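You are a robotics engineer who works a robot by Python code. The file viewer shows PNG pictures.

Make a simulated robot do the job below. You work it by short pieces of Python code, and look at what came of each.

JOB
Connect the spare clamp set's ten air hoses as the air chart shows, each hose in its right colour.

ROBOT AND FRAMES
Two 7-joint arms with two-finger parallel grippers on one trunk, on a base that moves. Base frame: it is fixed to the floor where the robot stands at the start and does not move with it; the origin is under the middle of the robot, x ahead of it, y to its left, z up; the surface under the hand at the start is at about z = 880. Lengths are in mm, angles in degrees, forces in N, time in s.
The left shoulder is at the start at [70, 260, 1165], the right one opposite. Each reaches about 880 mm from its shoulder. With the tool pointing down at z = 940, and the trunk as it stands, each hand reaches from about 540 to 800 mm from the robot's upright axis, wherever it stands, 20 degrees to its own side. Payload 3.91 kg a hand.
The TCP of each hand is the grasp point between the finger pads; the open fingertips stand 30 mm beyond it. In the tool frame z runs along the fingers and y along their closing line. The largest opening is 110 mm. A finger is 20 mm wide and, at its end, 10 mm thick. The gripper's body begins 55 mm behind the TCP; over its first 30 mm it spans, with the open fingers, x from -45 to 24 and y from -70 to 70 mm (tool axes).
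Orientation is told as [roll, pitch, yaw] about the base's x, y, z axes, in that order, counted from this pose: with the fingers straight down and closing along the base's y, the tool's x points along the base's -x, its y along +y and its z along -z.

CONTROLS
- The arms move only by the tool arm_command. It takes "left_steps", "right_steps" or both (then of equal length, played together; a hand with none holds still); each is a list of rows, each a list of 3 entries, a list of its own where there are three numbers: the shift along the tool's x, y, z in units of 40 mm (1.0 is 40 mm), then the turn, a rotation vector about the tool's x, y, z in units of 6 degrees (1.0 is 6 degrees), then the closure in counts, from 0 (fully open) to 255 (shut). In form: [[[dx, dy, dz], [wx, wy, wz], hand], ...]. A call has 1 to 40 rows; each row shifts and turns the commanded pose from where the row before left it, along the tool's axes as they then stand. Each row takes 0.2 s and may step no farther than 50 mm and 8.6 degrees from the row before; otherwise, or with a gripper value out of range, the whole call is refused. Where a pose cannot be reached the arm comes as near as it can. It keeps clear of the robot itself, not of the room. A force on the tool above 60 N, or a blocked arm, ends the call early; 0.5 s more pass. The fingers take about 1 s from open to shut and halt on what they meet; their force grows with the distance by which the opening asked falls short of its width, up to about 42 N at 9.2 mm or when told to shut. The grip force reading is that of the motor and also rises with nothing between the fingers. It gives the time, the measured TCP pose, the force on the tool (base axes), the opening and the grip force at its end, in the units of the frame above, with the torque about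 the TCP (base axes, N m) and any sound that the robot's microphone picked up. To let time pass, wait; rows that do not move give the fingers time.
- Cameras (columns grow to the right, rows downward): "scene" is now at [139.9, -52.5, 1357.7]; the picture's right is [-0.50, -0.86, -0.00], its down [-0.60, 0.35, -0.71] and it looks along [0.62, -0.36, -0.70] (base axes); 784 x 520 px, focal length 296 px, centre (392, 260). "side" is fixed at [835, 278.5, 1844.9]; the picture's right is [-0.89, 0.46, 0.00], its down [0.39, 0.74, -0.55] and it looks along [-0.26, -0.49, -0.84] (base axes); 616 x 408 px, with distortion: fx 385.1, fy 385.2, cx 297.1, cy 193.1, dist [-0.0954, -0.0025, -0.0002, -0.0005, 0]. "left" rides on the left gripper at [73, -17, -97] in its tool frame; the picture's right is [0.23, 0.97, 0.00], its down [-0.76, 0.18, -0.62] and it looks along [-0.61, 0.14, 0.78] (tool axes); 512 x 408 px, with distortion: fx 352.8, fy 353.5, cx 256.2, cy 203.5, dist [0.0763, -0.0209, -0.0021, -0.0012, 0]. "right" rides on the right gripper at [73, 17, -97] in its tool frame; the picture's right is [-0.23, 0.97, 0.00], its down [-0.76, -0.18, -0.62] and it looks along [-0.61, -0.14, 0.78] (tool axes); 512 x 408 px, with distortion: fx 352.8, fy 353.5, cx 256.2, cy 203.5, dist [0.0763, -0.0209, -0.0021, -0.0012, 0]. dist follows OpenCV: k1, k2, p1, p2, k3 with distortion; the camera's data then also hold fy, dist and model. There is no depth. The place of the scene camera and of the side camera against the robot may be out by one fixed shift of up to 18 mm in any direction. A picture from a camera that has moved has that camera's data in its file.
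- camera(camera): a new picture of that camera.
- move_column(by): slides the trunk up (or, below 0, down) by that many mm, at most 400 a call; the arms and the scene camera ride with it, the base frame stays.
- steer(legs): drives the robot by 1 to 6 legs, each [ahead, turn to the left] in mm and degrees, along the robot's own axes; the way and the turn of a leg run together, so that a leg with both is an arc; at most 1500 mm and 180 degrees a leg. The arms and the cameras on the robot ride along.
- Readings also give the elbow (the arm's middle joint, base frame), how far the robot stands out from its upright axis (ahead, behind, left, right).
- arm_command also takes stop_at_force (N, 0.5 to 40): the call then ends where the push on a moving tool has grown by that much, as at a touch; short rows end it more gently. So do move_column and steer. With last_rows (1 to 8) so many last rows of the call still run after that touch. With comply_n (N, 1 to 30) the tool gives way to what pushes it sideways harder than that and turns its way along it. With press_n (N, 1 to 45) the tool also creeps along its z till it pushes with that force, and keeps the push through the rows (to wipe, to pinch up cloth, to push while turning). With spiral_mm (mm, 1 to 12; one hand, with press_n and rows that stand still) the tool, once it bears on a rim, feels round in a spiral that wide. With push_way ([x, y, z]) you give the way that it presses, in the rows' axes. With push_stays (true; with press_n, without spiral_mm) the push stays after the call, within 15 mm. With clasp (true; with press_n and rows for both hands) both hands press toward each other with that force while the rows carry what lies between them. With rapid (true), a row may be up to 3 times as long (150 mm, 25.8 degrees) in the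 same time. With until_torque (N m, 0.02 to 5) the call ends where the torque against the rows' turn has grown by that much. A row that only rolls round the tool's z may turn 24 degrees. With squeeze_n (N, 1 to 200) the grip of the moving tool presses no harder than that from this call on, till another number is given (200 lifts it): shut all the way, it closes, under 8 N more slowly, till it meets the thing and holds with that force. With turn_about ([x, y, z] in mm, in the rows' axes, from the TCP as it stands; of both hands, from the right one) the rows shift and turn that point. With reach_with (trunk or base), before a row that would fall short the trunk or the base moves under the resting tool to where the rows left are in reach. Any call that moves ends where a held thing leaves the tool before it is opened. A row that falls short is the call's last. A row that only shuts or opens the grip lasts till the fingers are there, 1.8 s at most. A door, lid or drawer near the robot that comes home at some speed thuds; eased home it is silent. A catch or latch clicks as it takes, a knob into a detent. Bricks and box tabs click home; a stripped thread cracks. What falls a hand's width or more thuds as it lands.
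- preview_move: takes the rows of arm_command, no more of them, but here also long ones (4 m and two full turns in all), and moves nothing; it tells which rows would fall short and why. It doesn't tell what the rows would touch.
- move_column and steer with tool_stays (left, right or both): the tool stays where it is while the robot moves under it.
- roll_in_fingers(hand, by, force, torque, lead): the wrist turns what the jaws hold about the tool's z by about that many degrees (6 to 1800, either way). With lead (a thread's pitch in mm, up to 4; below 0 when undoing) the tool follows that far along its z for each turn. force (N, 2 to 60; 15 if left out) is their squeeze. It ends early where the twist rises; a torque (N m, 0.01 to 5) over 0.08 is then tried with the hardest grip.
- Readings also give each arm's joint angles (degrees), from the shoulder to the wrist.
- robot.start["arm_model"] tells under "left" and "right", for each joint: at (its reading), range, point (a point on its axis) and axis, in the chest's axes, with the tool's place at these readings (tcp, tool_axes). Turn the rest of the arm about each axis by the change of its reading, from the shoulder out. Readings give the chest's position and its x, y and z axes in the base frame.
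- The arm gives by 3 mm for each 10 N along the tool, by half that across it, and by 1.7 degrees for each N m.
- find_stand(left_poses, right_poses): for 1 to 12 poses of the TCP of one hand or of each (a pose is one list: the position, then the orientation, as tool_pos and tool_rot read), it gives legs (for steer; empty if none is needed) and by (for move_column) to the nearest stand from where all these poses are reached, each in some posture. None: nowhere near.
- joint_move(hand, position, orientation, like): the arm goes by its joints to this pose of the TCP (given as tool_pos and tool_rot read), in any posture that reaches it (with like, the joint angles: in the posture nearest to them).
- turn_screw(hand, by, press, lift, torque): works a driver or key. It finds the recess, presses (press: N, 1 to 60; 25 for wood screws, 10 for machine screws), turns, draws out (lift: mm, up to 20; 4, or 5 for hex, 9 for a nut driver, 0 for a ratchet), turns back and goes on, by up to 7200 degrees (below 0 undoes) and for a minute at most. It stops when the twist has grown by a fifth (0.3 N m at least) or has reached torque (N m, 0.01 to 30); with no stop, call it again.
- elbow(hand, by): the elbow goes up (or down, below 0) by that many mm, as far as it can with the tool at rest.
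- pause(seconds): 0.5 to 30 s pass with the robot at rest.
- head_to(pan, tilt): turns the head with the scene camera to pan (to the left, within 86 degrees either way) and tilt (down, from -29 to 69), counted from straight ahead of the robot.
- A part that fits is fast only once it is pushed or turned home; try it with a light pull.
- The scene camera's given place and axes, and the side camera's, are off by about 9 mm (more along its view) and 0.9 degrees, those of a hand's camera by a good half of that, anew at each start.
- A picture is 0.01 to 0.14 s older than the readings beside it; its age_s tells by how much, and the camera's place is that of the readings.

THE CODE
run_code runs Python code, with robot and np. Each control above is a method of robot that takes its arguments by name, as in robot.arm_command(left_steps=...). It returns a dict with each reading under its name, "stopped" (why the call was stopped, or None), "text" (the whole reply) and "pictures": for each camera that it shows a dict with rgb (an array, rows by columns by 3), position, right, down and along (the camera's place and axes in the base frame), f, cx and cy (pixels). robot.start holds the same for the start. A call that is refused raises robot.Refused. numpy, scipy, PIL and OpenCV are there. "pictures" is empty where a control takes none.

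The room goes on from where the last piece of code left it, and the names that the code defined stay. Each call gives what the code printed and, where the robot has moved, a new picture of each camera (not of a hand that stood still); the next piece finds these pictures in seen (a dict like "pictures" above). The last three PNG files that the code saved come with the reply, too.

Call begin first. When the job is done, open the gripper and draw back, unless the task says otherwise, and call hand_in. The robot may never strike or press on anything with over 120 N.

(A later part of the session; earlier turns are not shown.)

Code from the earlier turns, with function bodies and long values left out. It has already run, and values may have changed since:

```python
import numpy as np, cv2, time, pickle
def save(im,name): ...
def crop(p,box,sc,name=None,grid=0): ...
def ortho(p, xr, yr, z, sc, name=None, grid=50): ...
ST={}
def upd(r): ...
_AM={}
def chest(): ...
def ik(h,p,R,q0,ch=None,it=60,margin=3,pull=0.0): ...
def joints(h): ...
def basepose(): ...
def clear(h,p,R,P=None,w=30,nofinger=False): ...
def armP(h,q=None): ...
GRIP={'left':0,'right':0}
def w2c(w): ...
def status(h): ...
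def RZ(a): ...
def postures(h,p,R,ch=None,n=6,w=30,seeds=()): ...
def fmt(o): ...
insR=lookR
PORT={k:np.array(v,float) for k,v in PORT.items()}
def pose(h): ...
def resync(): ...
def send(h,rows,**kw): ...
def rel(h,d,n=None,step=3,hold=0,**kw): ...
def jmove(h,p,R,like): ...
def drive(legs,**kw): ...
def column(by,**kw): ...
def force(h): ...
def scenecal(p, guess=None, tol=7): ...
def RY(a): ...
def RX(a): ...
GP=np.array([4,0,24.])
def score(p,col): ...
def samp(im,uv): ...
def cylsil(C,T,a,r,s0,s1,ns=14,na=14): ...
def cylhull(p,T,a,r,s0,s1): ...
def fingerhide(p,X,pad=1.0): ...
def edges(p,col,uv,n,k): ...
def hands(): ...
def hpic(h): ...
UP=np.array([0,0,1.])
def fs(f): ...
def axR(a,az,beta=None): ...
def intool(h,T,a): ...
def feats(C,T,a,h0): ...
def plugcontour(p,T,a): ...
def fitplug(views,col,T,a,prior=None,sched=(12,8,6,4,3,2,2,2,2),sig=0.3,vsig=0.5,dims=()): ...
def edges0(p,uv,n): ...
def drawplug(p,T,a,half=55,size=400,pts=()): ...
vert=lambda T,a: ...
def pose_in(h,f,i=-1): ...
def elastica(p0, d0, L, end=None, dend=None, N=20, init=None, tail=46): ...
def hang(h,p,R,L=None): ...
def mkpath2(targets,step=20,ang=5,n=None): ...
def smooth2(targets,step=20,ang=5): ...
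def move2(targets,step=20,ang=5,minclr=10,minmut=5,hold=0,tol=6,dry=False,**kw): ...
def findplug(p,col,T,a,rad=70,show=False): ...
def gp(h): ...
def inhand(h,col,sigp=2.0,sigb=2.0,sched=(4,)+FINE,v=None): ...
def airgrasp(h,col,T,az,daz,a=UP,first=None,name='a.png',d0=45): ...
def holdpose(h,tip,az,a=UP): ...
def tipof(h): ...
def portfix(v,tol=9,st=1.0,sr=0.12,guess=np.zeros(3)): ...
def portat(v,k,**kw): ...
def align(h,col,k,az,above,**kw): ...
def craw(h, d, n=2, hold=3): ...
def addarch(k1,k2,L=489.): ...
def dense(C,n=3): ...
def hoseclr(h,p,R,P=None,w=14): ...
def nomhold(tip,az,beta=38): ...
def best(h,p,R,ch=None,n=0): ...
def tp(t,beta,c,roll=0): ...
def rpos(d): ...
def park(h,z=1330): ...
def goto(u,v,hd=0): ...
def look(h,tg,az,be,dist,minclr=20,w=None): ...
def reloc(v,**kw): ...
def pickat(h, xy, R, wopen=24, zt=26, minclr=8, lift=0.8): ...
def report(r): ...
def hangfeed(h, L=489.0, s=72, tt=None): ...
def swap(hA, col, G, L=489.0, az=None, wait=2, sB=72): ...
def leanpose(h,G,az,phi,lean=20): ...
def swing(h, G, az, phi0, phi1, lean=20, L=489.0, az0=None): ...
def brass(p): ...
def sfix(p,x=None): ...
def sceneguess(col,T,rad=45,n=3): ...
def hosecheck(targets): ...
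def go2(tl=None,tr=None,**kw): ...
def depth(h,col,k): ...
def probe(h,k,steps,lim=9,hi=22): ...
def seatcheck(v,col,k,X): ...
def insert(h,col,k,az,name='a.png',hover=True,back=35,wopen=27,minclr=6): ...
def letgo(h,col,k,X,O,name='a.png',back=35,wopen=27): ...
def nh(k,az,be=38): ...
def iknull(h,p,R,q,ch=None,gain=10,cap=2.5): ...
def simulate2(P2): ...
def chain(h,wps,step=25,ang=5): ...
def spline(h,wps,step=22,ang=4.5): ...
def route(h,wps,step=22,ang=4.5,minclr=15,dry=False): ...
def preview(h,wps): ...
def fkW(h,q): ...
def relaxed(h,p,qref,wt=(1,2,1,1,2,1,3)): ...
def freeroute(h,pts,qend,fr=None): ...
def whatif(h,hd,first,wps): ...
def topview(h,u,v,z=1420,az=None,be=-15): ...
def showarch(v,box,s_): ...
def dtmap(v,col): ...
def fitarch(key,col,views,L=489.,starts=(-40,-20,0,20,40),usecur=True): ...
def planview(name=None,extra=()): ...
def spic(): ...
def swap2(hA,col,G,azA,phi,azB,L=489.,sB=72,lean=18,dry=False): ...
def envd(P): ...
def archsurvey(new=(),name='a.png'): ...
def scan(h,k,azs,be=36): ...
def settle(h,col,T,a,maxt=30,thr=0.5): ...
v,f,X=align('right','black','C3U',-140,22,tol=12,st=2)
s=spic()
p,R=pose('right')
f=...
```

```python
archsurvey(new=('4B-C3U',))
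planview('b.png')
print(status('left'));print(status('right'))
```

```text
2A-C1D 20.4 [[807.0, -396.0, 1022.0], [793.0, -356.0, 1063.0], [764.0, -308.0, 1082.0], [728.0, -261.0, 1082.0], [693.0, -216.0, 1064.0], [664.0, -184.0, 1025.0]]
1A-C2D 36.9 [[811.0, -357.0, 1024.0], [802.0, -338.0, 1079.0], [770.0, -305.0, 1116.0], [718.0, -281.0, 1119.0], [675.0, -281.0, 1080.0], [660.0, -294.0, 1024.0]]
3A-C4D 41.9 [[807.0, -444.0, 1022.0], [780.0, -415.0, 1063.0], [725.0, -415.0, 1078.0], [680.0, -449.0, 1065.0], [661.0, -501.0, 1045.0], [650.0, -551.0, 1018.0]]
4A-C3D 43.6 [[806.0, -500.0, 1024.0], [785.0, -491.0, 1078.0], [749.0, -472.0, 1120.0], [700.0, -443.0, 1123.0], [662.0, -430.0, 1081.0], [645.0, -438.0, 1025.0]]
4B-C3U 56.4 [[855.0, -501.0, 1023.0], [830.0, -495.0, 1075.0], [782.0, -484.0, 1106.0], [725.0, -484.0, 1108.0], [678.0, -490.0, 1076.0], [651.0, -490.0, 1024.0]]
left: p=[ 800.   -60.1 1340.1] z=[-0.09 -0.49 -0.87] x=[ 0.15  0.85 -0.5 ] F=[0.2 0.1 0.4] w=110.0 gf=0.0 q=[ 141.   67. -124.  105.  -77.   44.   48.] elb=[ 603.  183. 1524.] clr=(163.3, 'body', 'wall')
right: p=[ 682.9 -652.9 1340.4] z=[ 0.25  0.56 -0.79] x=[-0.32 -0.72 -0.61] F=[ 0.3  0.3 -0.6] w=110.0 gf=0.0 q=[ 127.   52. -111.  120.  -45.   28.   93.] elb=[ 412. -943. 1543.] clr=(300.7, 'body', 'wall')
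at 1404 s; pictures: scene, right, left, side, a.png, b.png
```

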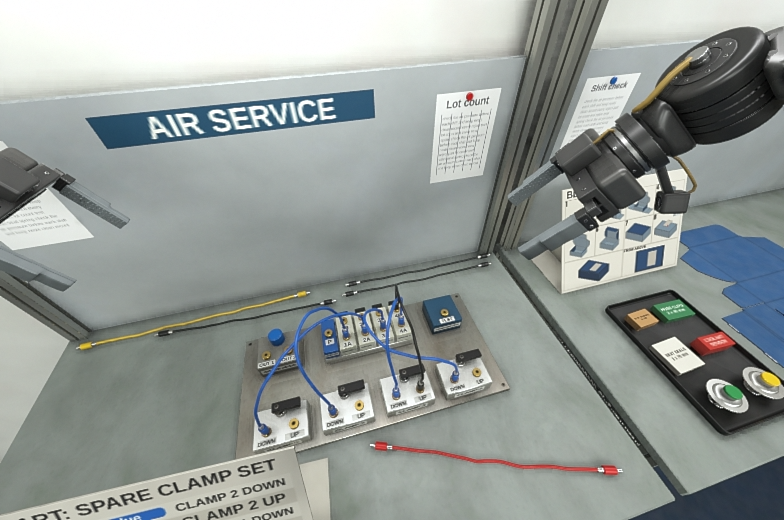

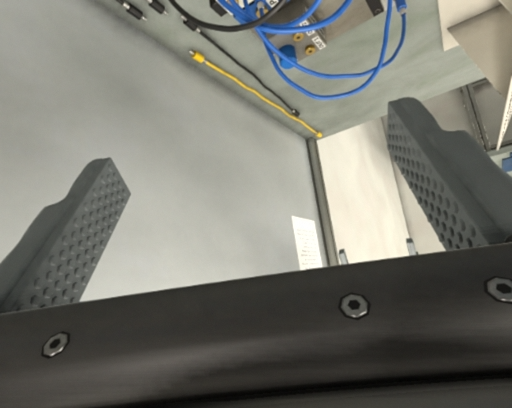

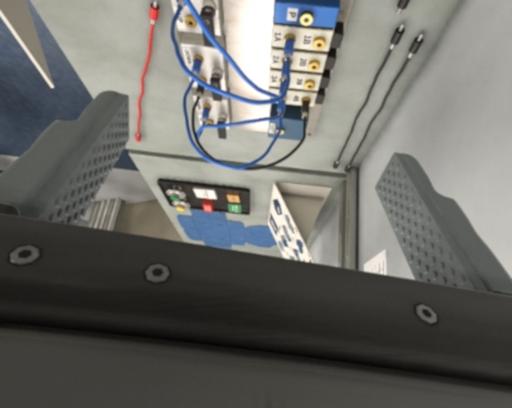

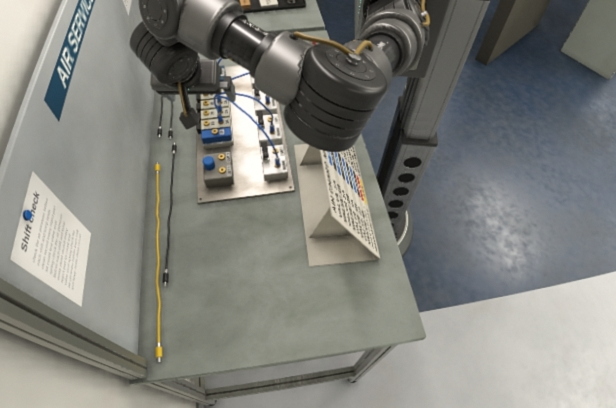

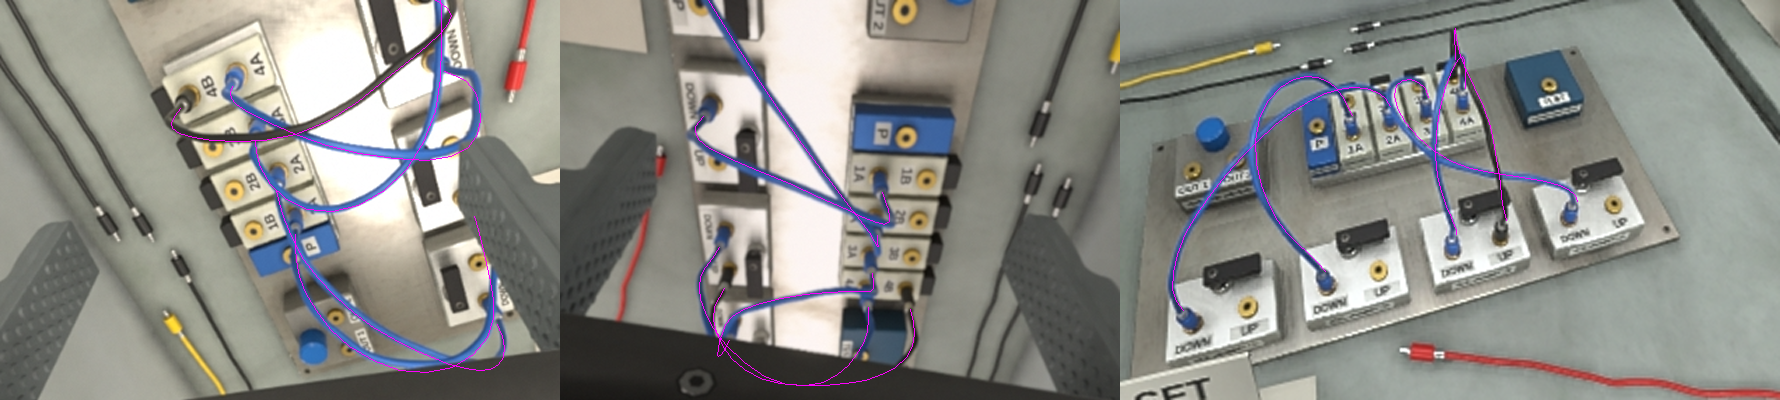

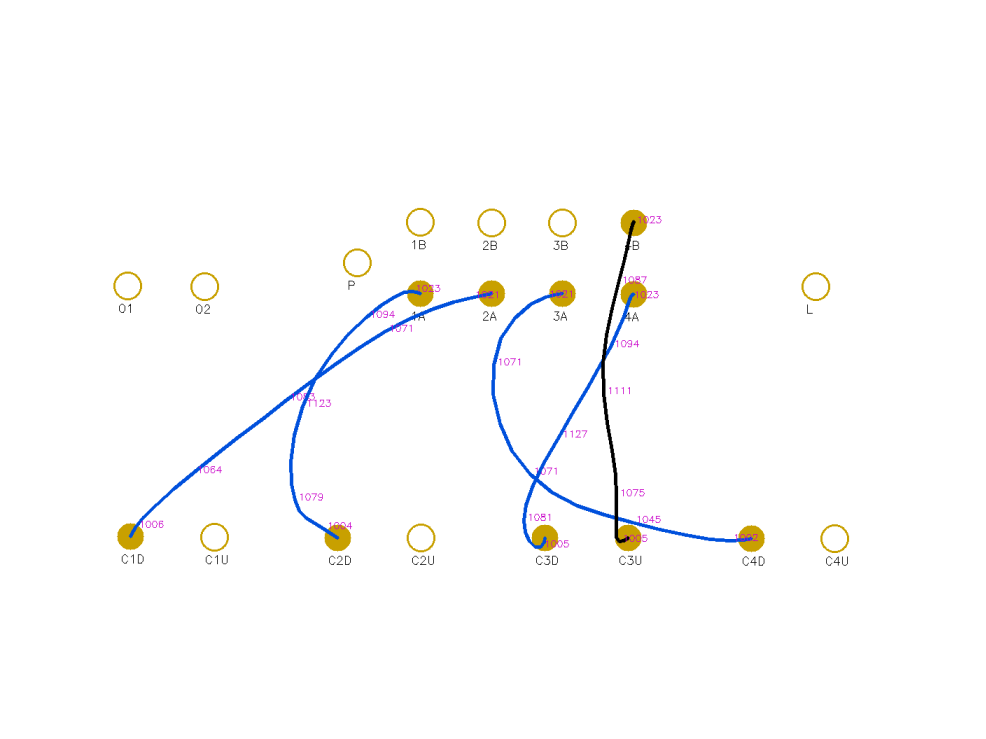

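```python
def chAt(hd,dz=0,du=0,dv=0):
    cp,cR=chest();b=basepose();Z=RZ(hd-b[2]);c0=np.r_[b[:2],0];return Z@(cp-c0)+c0+[du,dv,dz],Z@cR
def pickpose(xy,R,wopen=24,zt=26):
    low=max(x_*-R[2,0]+y_*-R[2,1] for x_ in(-10,10) for y_ in(-wopen/2-9,wopen/2+9))
    tip=np.array([xy[0],xy[1],880+low]);p=tip-R[:,2]*30;p[:2]+=R[:2,2]*(30-zt);return p
def evalpose(h,p,R,ch=None,w=24,seeds=None):
    o=postures(h,p,R,ch,n=0,w=w,seeds=seeds if seeds is not None else [joints(h)])
    if not o: return 'none'
    q,e,P=ik(h,p,R,o[0]['q'],ch);return fmt(o[0])+' '+str(clear(h,p,R,P,w,True))+' '+str(hoseclr(h,p,R,P,w)[0])
print(chest()[0], RY(10)@[0,0,-1])
for xy in ((985,61),(985,-452)):
  for hd in (-5,-14,-22):
    for roll,be in ((-6,0),(-9,0),(-9,-10)):
        R=RY(roll)@insR(90,be);p=pickpose(xy,R)
        print(xy,hd,roll,be,R[:,2].round(2),evalpose('left',p,R,chAt(hd)))
```

```text
[ 272.27 -347.55 1398.  ] [-0.17  0.   -0.98]
(985, 61) -5 -6 0 [ 0.1   0.   -0.99] none
(985, 61) -5 -9 0 [ 0.16  0.   -0.99] jm=11 clr=38 q=[  72.   21. -136.   19.  -38.   34.   32.] elb=[ 711.  -10. 1263.] (2.4, 'body', 'wall') (217, 'elbow', '2A-C1D')
(985, 61) -5 -9 -10 [ 0.15  0.17 -0.97] jm=13 clr=38 q=[  71.   16. -133.   15.  -47.   24.   28.] elb=[ 714.  -41. 1257.] (1.3, 'body', 'wall') (192, 'elbow', '2A-C1D')
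(985, 61) -14 -6 0 [ 0.1   0.   -0.99] jm=28 clr=27 q=[  72.   39. -119.   34.  -48.   21.   23.] elb=[ 741.   24. 1287.] (-2.9, 'body', 'wall') (262, 'elbow', '2A-C1D')
(985, 61) -14 -9 0 [ 0.16  0.   -0.99] jm=36 clr=38 q=[  71.   43. -109.   40.  -48.   11.   20.] elb=[ 730.   50. 1289.] (2.4, 'body', 'wall') (279, 'upper', '2A-C1D')
(985, 61) -14 -9 -10 [ 0.15  0.17 -0.97] jm=31 clr=37 q=[  72.   40. -110.   43.  -53.   -0.   24.] elb=[ 738.   33. 1291.] (1.3, 'body', 'wall') (270, 'elbow', '2A-C1D')
(985, 61) -22 -6 0 [ 0.1   0.   -0.99] jm=36 clr=27 q=[  69.   55. -111.   48.  -47.   12.   24.] elb=[ 751.   55. 1303.] (-2.9, 'body', 'wall') (284, 'upper', '2A-C1D')
(985, 61) -22 -9 0 [ 0.16  0.   -0.99] jm=37 clr=38 q=[  69.   58. -110.   54.  -44.    8.   26.] elb=[ 743.   72. 1308.] (2.4, 'body', 'wall') (295, 'upper', '2A-C1D')
(985, 61) -22 -9 -10 [ 0.15  0.17 -0.97] jm=34 clr=37 q=[  71.   55. -111.   56.  -50.   -3.   30.] elb=[ 753.   55. 1308.] (1.3, 'body', 'wall') (287, 'upper', '2A-C1D')
(985, -452) -5 -6 0 [ 0.1   0.   -0.99] none
(985, -452) -5 -9 0 [ 0.16  0.   -0.99] none
(985, -452) -5 -9 -10 [ 0.15  0.17 -0.97] none
(985, -452) -14 -6 0 [ 0.1   0.   -0.99] none
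(985, -452) -14 -9 0 [ 0.16  0.   -0.99] none
(985, -452) -14 -9 -10 [ 0.15  0.17 -0.97] none
(985, -452) -22 -6 0 [ 0.1   0.   -0.99] none
(985, -452) -22 -9 0 [ 0.16  0.   -0.99] none
(985, -452) -22 -9 -10 [ 0.15  0.17 -0.97] none
at 1404 s; pictures: none, as the robot has not moved
```

```python
import time
t0=time.time()
sd=[joints('left'),np.array([71,43,-109,40,-48,11,20.]),np.array([83,5,-122,50,-32,46,45.])]
for xy in ((985,-452),):
  for dz in (0,-100):
   for hd in (-14,-25,-35):
    for roll,be in ((-9,0),(-9,15)):
        R=RY(roll)@insR(90,be);p=pickpose(xy,R)
        print(xy,dz,hd,roll,be,evalpose('left',p,R,chAt(hd,dz),seeds=sd))
print(time.time()-t0)
sdr=[joints('right'),np.array([71,43,-109,40,-48,11,20.]),np.array([74,33,-125,128,-9,-50,88.])]
for xy in ((985,-798),):
  for dz in (0,-100):
   for hd in (-14,0,15):
    for roll,be in ((-9,0),(-9,-15)):
        R=RY(roll)@insR(-90,be);p=pickpose(xy,R)
        print(xy,dz,hd,roll,be,evalpose('right',p,R,chAt(hd,dz),seeds=sdr))
print(ST['chest position'],_AM['left']['rng'], armP('left').round())
```

```text
(985, -452) 0 -14 -9 0 none
(985, -452) 0 -14 -9 15 none
(985, -452) 0 -25 -9 0 jm=13 clr=38 q=[  72.   -4. -131.   15.  -53.   22.   63.] elb=[ 740. -338. 1260.] (2.4, 'body', 'wall') (37, 'body', 'plug4B')
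(985, -452) 0 -25 -9 15 jm=36 clr=37 q=[  70.   16. -101.   43.  -48.    0.   53.] elb=[ 794. -222. 1268.] (1.5, 'body', 'wall') (49, 'body', 'plug4B')
(985, -452) 0 -35 -9 0 jm=33 clr=38 q=[ 39.  12.  -3.  53. -50. -82.  -9.] elb=[ 733. -263. 1130.] (2.4, 'body', 'wall') (-45, 'elbow', '1A-C2D')
(985, -452) 0 -35 -9 15 jm=40 clr=37 q=[  72.   34. -107.   64.  -42.   -4.   65.] elb=[ 842. -201. 1289.] (1.5, 'body', 'wall') (49, 'body', 'plug4B')
(985, -452) -100 -14 -9 0 none
(985, -452) -100 -14 -9 15 jm=22 clr=37 q=[  83.   -1. -117.   37.  -50.   17.   61.] elb=[ 758. -237. 1241.] (1.5, 'body', 'wall') (49, 'body', 'plug4B')
(985, -452) -100 -25 -9 0 jm=22 clr=38 q=[  86.    8. -120.   46.  -62.    9.   70.] elb=[ 797. -281. 1259.] (2.4, 'body', 'wall') (37, 'body', 'plug4B')
(985, -452) -100 -25 -9 15 jm=34 clr=37 q=[  86.   21. -113.   63.  -49.    4.   69.] elb=[ 820. -194. 1258.] (1.5, 'body', 'wall') (49, 'body', 'plug4B')
(985, -452) -100 -35 -9 0 jm=23 clr=38 q=[  91.   25. -124.   68.  -57.    4.   82.] elb=[ 848. -265. 1287.] (2.4, 'body', 'wall') (37, 'body', 'plug4B')
(985, -452) -100 -35 -9 15 jm=34 clr=37 q=[  87.   38. -113.   78.  -48.   -2.   75.] elb=[ 858. -181. 1268.] (1.5, 'body', 'wall') (49, 'body', 'plug4B')
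1.306830644607544
(985, -798) 0 -14 -9 0 none
(985, -798) 0 -14 -9 -15 none
(985, -798) 0 0 -9 0 none
(985, -798) 0 0 -9 -15 none
(985, -798) 0 15 -9 0 jm=31 clr=26 q=[  69.   44. -111.   33.  -47.   17.   16.] elb=[ 729. -747. 1284.] (2.4, 'body', 'wall') (247, 'elbow', '4B-C3U')
(985, -798) 0 15 -9 -15 jm=37 clr=37 q=[ 32.  28.  10.  52. -20. -78. -77.] elb=[ 649. -708. 1134.] (0.6, 'body', 'wall') (125, 'elbow', '3A-C4D')
(985, -798) -100 -14 -9 0 none
(985, -798) -100 -14 -9 -15 none
(985, -798) -100 0 -9 0 jm=7 clr=26 q=[  80.   17. -140.   14.  -48.   43.   24.] elb=[ 700. -698. 1212.] (2.4, 'body', 'wall') (170, 'elbow', '4B-C3U')
(985, -798) -100 0 -9 -15 jm=12 clr=37 q=[  81.   13. -135.   17.  -58.   23.   21.] elb=[ 707. -671. 1218.] (0.6, 'body', 'wall') (148, 'elbow', '4B-C3U')
(985, -798) -100 15 -9 0 jm=29 clr=26 q=[  86.   53. -117.   54.  -55.   12.   22.] elb=[ 719. -797. 1267.] (2.4, 'body', 'wall') (245, 'upper', '4B-C3U')
(985, -798) -100 15 -9 -15 jm=23 clr=37 q=[  88.   49. -120.   58.  -61.   -3.   30.] elb=[ 736. -771. 1271.] (0.6, 'body', 'wall') (209, 'j5', '4B-C3U')
[150.1, -415.2, 1398.0] [[ -66.  170.]
 [ -23.  147.]
 [-147.  147.]
 [   2.  144.]
 [ -84.   84.]
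 [-115.  115.]
 [-172.  172.]] [[ 386. -182. 1398.]
 [ 404. -112. 1398.]
 [ 456.  -18. 1433.]
 [ 604.  186. 1521.]
 [ 776.   35. 1570.]
 [ 816.   32. 1504.]
 [ 811.    5. 1456.]]
at 1404 s; pictures: none, as the robot has not moved
```

```python
Rp=RY(-9)@insR(90,0);pp=pickpose((985,61),Rp);GRIP['left']=w2c(50)
wps=[((880,20,1200),RY(-9)@insR(86,12)),(pp-Rp[:,2]*90,Rp)]
print(route('left',wps,dry=True,minclr=5))
route('left',wps,minclr=5)
rel('left',(0,0,0),hold=2)
v=hpic('left');ortho(v,(930,1055),(-60,150),883,4,'a.png',grid=20)
```

```text
{'left': {'err': 0.3, 'clr': (16.5, 'body', 'wall', 29), 'jm': 7, 'q': array([  86.,   53., -116.,   63.,  -54.,    7.,   29.]), 'elb': array([ 715.,  102., 1366.])}, 'mut': (515.9, 'upper', 'finger', 29)}
None
at 1411 s; pictures: scene, left, side, a.png
```

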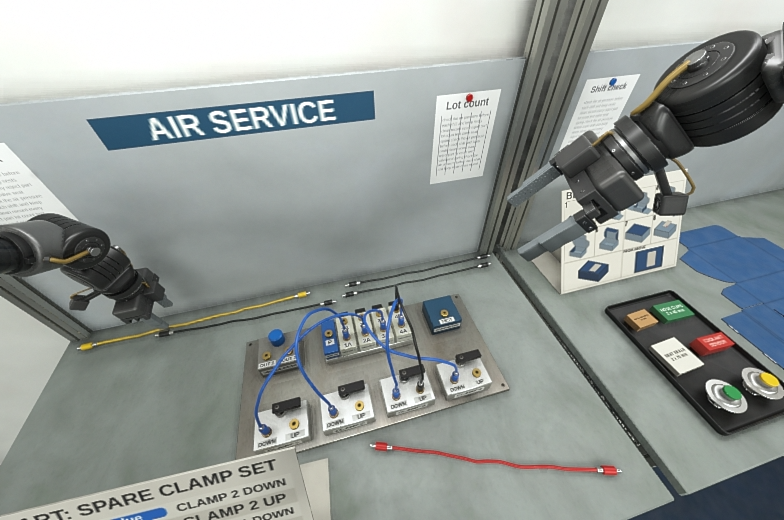

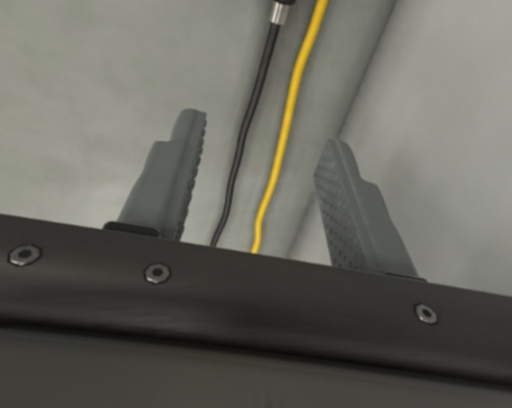

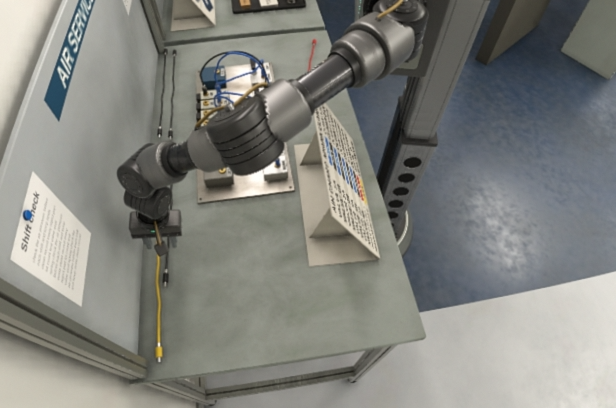

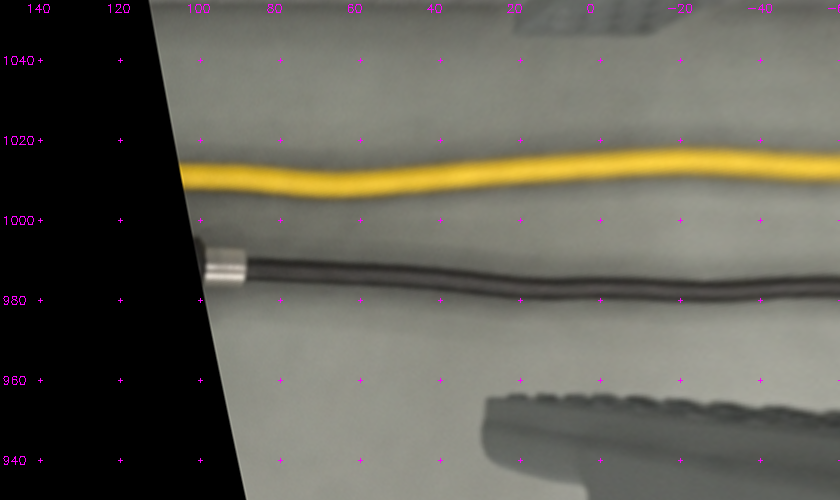

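```python
Rp=RY(-7.5)@insR(89,0)
v=pickat('left',(986.3,65),Rp,wopen=15,minclr=-3,lift=0.4)
v2=hpic('left')
save(np.hstack([crop(v,(150,20,380,250),2.5),crop(v2,(150,20,380,250),2.5)]),'a.png')
```

```text
touch at [0.5 1.7 0.5]
left: p=[983.5  66.9 912.6] z=[ 0.13 -0.   -0.99] x=[0.01 1.   0.  ] F=[-0.7 -0.1  0.1] w=4.8 gf=41.7 q=[  73.   40. -125.   38.  -41.   21.   28.] elb=[ 739.   31. 1296.] clr=(-2.2, 'body', 'wall')
at 1419 s; pictures: scene, left, side, a.png
```

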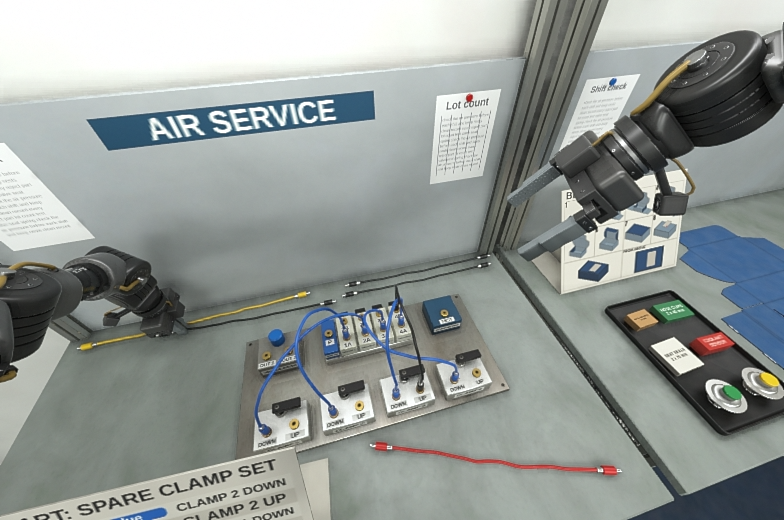

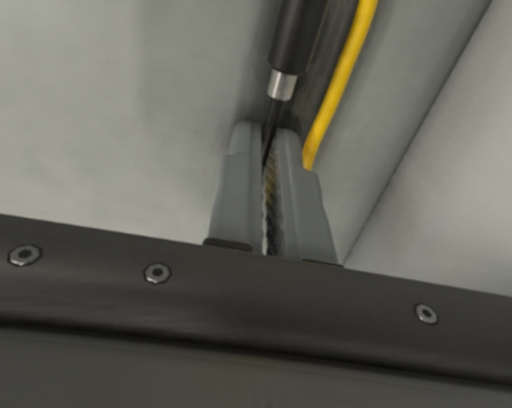

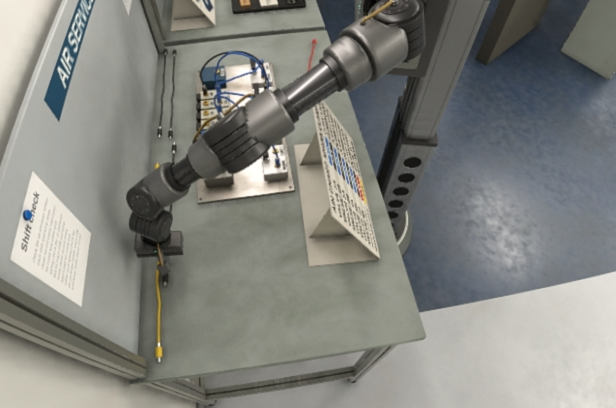

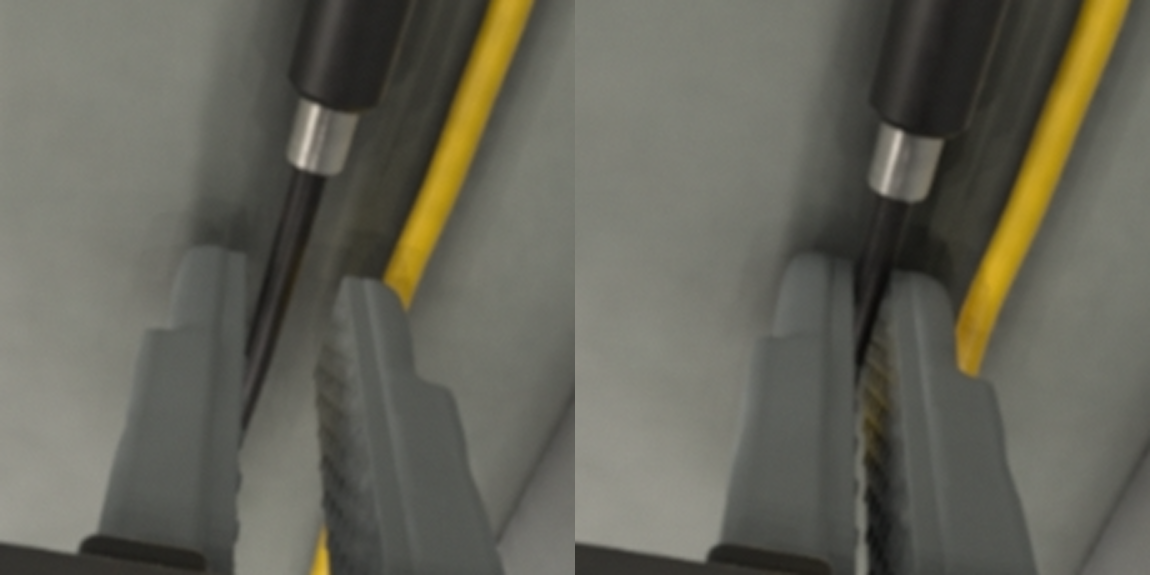

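```python
HI=((790,-400,1565),RY(-10)@insR(82,20))
wps=[((968,60,1000),RY(-10)@insR(88,0)),((925,40,1200),RY(-14)@insR(86,6)),((880,-10,1400),RY(-18)@insR(84,14)),((850,-110,1550),RY(-18)@insR(82,20)),((815,-260,1570),RY(-14)@insR(82,20)),HI]
route('left',wps,dry=True,minclr=-5)
print(preview('left',wps))
```

```text
{'left': {'err': 0.3, 'clr': (-2.1, 'body', 'wall', 0), 'jm': 2, 'q': array([ 150.,   12., -116.,   78.,  -64.,   56.,   82.]), 'elb': array([ 607., -112., 1721.])}, 'mut': (288.7, 'finger', 'body', 69)}
20 every row is in reach
None
at 1419 s; pictures: scene, side
```

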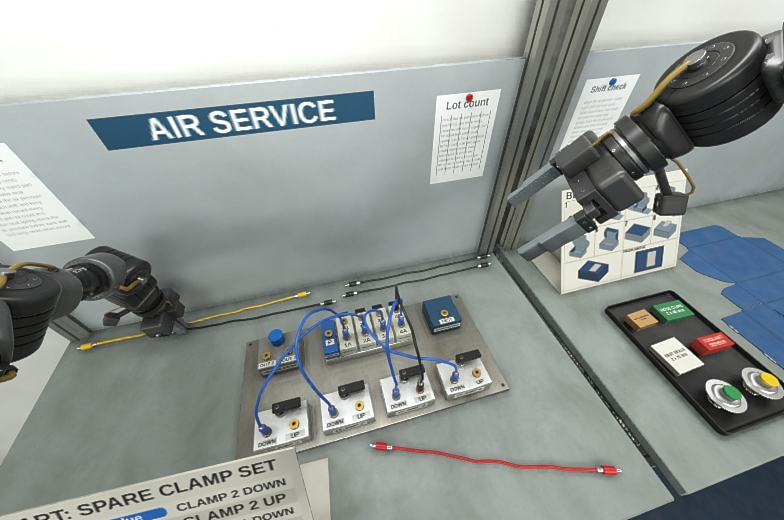

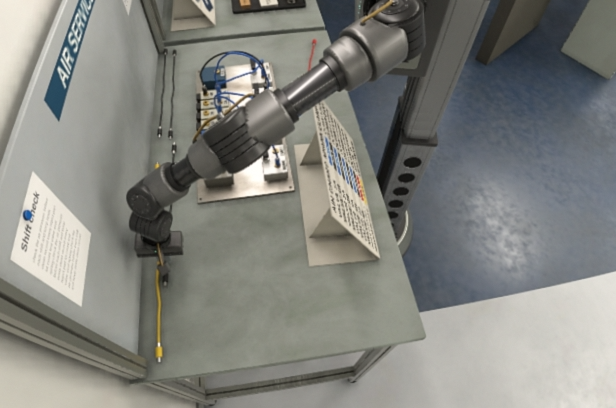

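```python
route('left',wps[:4],minclr=-5)
print(status('left'))
```

```text
left: p=[ 850.1 -109.7 1549.8] z=[ 0.25 -0.34 -0.91] x=[ 0.23  0.93 -0.29] F=[-0.6 -0.1 -0.3] w=4.8 gf=42.2 q=[ 161.   40. -133.   84.  -78.   50.   43.] elb=[ 577.   79. 1676.] clr=(112.7, 'j5', 'lamp')
at 1430 s; pictures: scene, left, side
```

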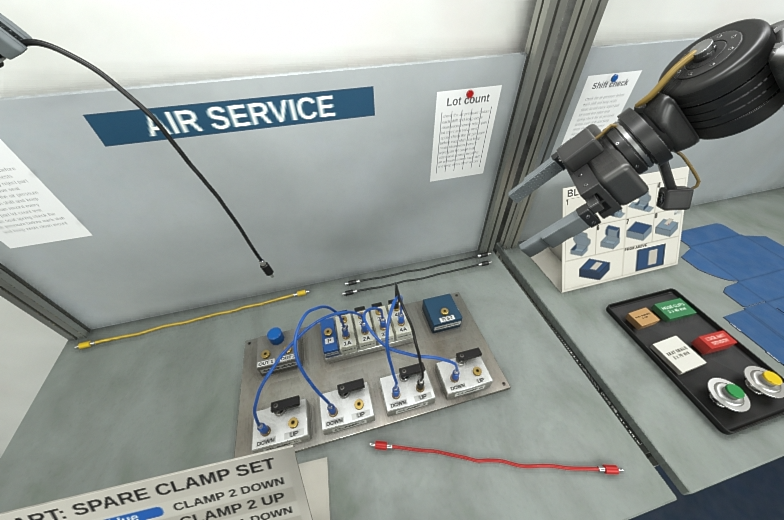

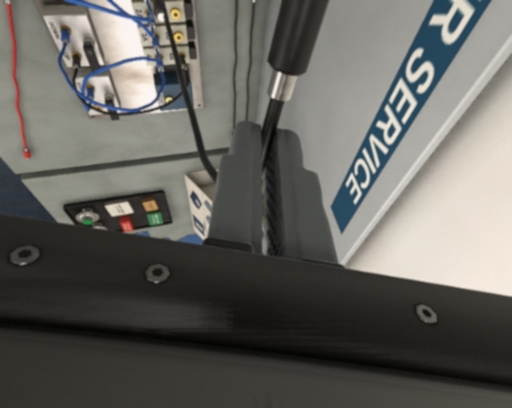

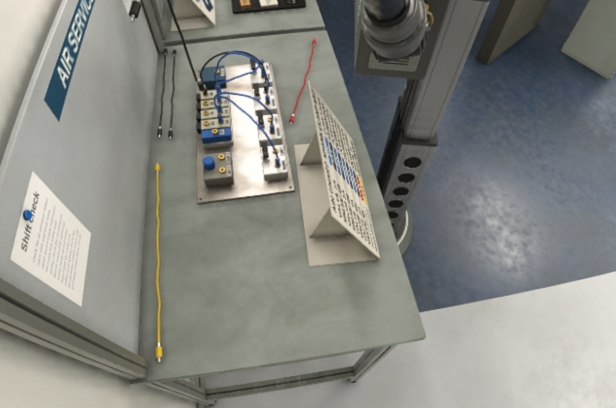

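```python
print(hangfeed('left',s=69))
route('left',wps[4:],minclr=10)
upd(robot.pause(seconds=15))
T,s=sceneguess('black',hangfeed('left',s=69)+[0,8,-10],rad=25);print(T,hangfeed('left',s=69))
save(drawplug(s,T,UP,50,500),'a.png')
```

```text
[ 831.09 -221.3  1164.84]
  scene guess [[771.4, -505.3, 1171.7, 0.9], [768.5, -506.2, 1171.7, 0.9], [773.9, -506.1, 1171.7, 0.8]]
[ 771.42 -506.06 1171.71] [ 771.31 -513.71 1181.71]
at 1455 s; pictures: scene, left, side, a.png
```

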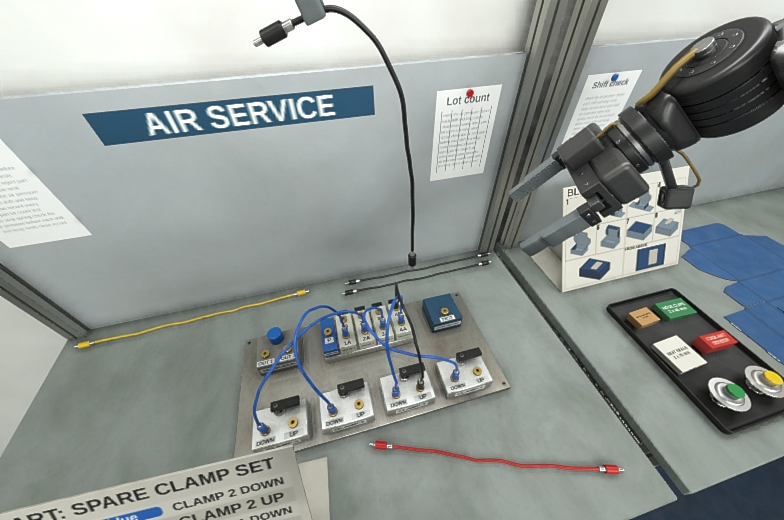

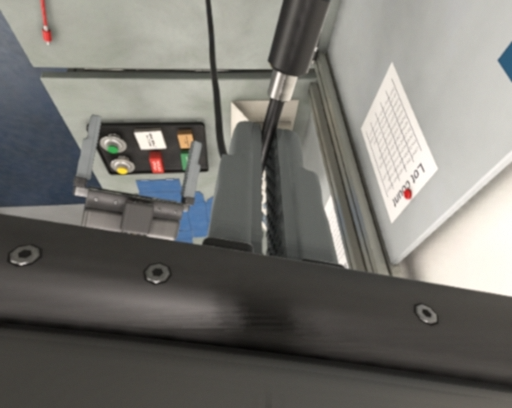

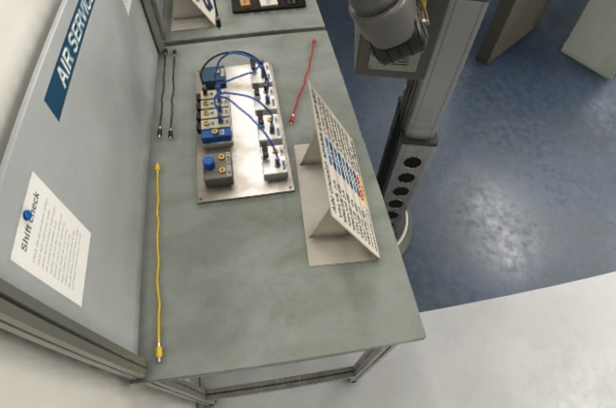

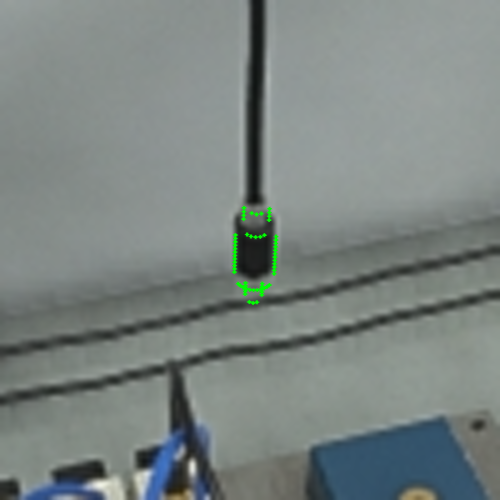

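```python
GRIP['right']=w2c(60)
airgrasp('right','black',T,-105,-30,d0=60)
```

```text
settled 1s spread 0.47 score 1.14 T=[ 777.8 -504.7 1172.8] a=[-0.18 -0.1   0.98] n=[56] med=0.2 inl=1.0
  settled 11s spread 0.13 score 1.03 T=[ 774.  -503.3 1175.1] a=[-0.13 -0.22  0.97] n=[58] med=0.19 inl=0.93
  2 views T=[ 771.  -510.1 1174.8] a=[-0.02  0.03  1.  ] n=[63, 56] med=0.09 inl=0.97 0.2
  3 views T=[ 771.  -510.4 1175.2] a=[-0.01  0.03  1.  ] n=[63, 56, 62] med=0.1 inl=0.97 0.7
  in tool: centre [ 3.47 -0.1  23.01] beta 38.2 ay -0.004
  inhand right: centre [ 4.08  0.58 23.73] beta 38.5 ay -0.001 tip [19.02  0.59 42.51] n=[39] med=0.14 inl=0.92
right: p=[ 768.1 -521.  1221.2] z=[ 0.17  0.57 -0.8 ] x=[-0.19 -0.78 -0.6 ] F=[-0.1 -1.  -0.3] w=13.1 gf=42.0 q=[ 108.   28. -112.  107.  -35.   15.   87.] elb=[ 563. -845. 1493.] clr=(211.5, 'body', 'wall')
at 1480 s; pictures: scene, right, side, a.png
```

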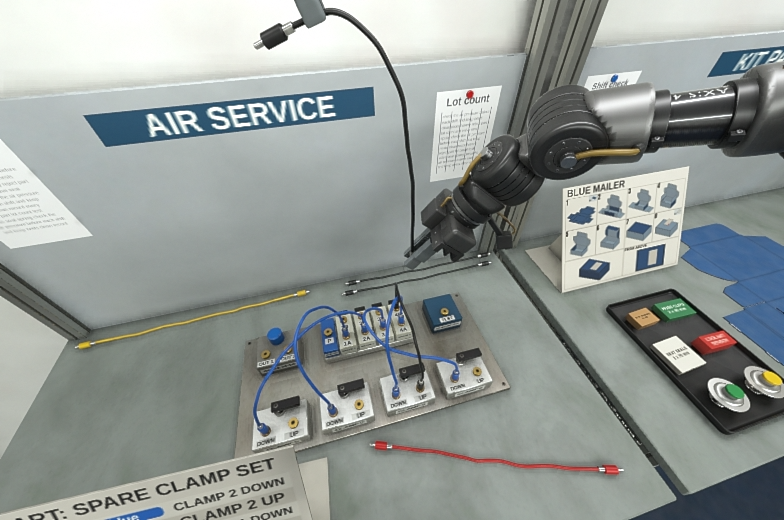

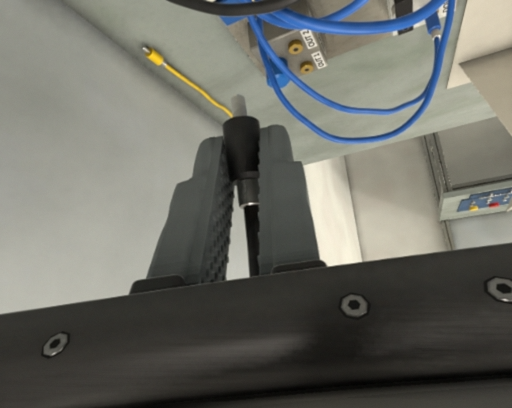

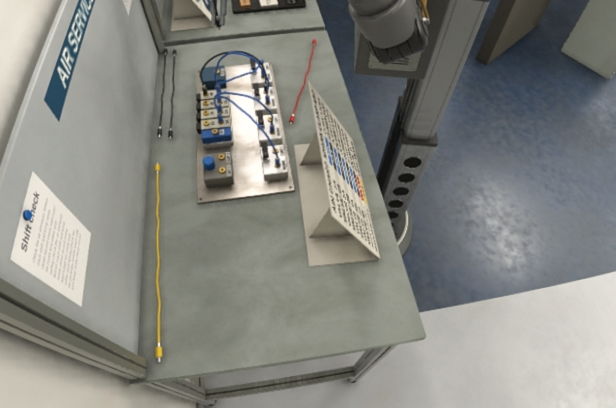

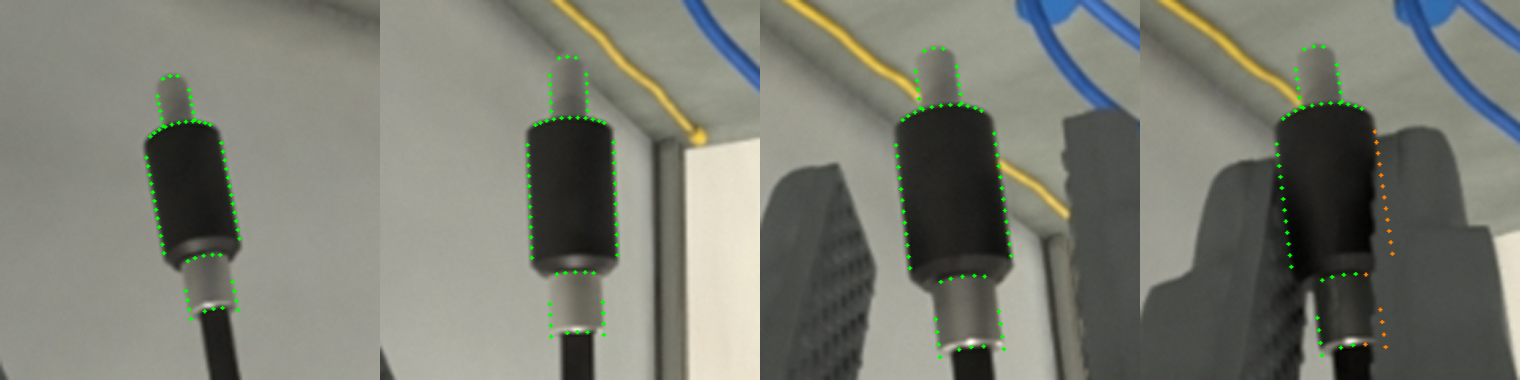

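```python
swap2('right','black',(735,-540,1515),-86,55,70,sB=69,dry=True)
Tg=swap2('right','black',(735,-540,1515),-86,55,70,sB=69)
T,s=sceneguess('black',Tg,rad=35);print(Tg,T)
save(drawplug(s,T,UP,50,500),'a.png')
```

```text
{'right': {'err': 0.2, 'clr': (211.7, 'body', 'wall', 0), 'jm': 29, 'q': array([ 127.,   29., -108.,   96.,  -55.,   55.,   69.]), 'elb': array([ 511., -836., 1596.])}, 'left': {'err': 0.2, 'clr': (88.5, 'j6', 'wall', 17), 'jm': 13, 'q': array([ 131.,   26., -114.,   77.,  -57.,   59.,   65.]), 'elb': array([ 704.,  -43., 1615.])}, 'mut': (182.9, 'finger', 'body', 10)}
{'right': {'err': 0.3, 'clr': (149.4, 'j5', 'lamp', 26), 'jm': 10, 'q': array([ 147.,    3., -137.,   66.,  -50.,   94.,   62.]), 'elb': array([ 495., -669., 1700.])}, 'left': {'err': 0.3, 'clr': (102.9, 'j5', 'lamp', 0), 'jm': 13, 'q': array([ 95.,  39., -99.,  99., -26.,  32.,  74.]), 'elb': array([ 758.,   18., 1416.])}, 'mut': (92.3, 'finger', 'finger', 13)}
  scene guess [[817.8, -452.8, 1177.6, 0.9], [817.8, -452.8, 1177.6, 0.9], [817.8, -452.8, 1177.6, 0.9]]
[ 802.21 -444.01 1177.64] [ 817.82 -452.84 1177.64]
at 1503 s; pictures: scene, right, left, side, a.png
```

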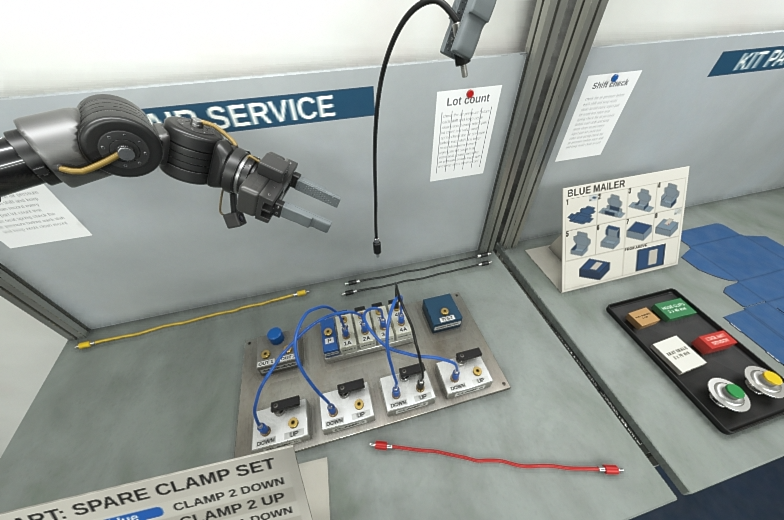

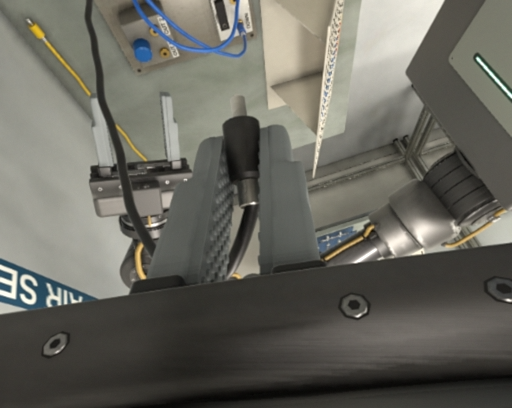

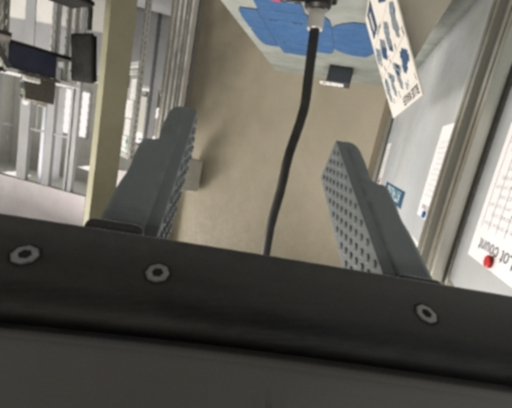

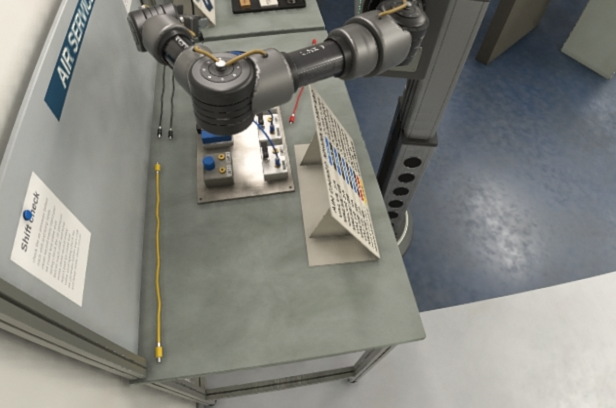

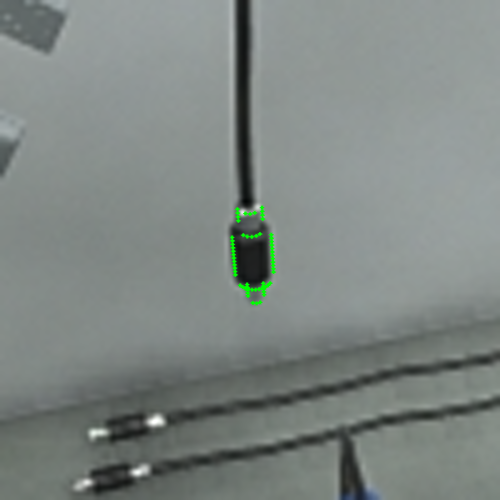

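```python
T0=(T+Tg)/2
for az in (42,102):
    R=axR(UP,az,45);print(move2({'left':(T0+24*UP-R@GP-R[:,2]*65,R)},dry=True))
airgrasp('left','black',T0,72,30,d0=65)
```

```text
{'left': {'err': 0.3, 'clr': (34.7, 'j6', 'wall', 12), 'jm': 28, 'q': array([ 109.,   17., -119.,   69.,  -45.,   66.,   40.]), 'elb': array([ 767., -115., 1502.])}, 'mut': (222.5, 'j5', 'body', 12)}
{'left': {'err': 0.3, 'clr': (34.7, 'j6', 'wall', 12), 'jm': 28, 'q': array([ 109.,   17., -119.,   69.,  -45.,   66.,   40.]), 'elb': array([ 767., -115., 1502.])}, 'mut': (222.5, 'j5', 'body', 12)}
{'left': {'err': 0.3, 'clr': (101.2, 'j6', 'wall', 0), 'jm': 23, 'q': array([103.,  40., -95., 121., -45.,  -4., 109.]), 'elb': array([ 750.,   29., 1461.])}, 'mut': (215.7, 'body', 'finger', 14)}
{'left': {'err': 0.3, 'clr': (101.2, 'j6', 'wall', 0), 'jm': 23, 'q': array([103.,  40., -95., 121., -45.,  -4., 109.]), 'elb': array([ 750.,   29., 1461.])}, 'mut': (215.7, 'body', 'finger', 14)}
  settled 12s spread 0.09 score 0.99 T=[ 828.3 -474.4 1166.1] a=[0.02 0.13 0.99] n=[54] med=0.15 inl=0.93
  settled 2s spread 0.20 score 0.9 T=[ 819.6 -467.4 1173.1] a=[0.13 0.22 0.97] n=[54] med=0.19 inl=0.96
  2 views T=[ 822.1 -458.5 1173.8] a=[ 0.09 -0.01  1.  ] n=[54, 58] med=0.15 inl=0.87 0.3
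  3 views T=[ 822.1 -459.  1173.6] a=[ 0.09 -0.02  1.  ] n=[54, 58, 57] med=0.15 inl=0.91 0.5
  in tool: centre [ 3.5   1.6  24.83] beta 38.6 ay 0.006
  inhand left: centre [ 3.88  1.21 24.33] beta 39.0 ay 0.005 tip [18.97  1.09 43.  ] n=[41] med=0.16 inl=0.95
left: p=[ 828.6 -448.4 1218.9] z=[-0.26 -0.58 -0.77] x=[ 0.19  0.75 -0.63] F=[-0.1  0.4  0.4] w=13.4 gf=42.1 q=[ 101.   24. -103.   89.  -45.   30.   75.] elb=[ 773.  -77. 1455.] clr=(110.6, 'j6', 'wall')
at 1537 s; pictures: scene, left, side, a.png
```

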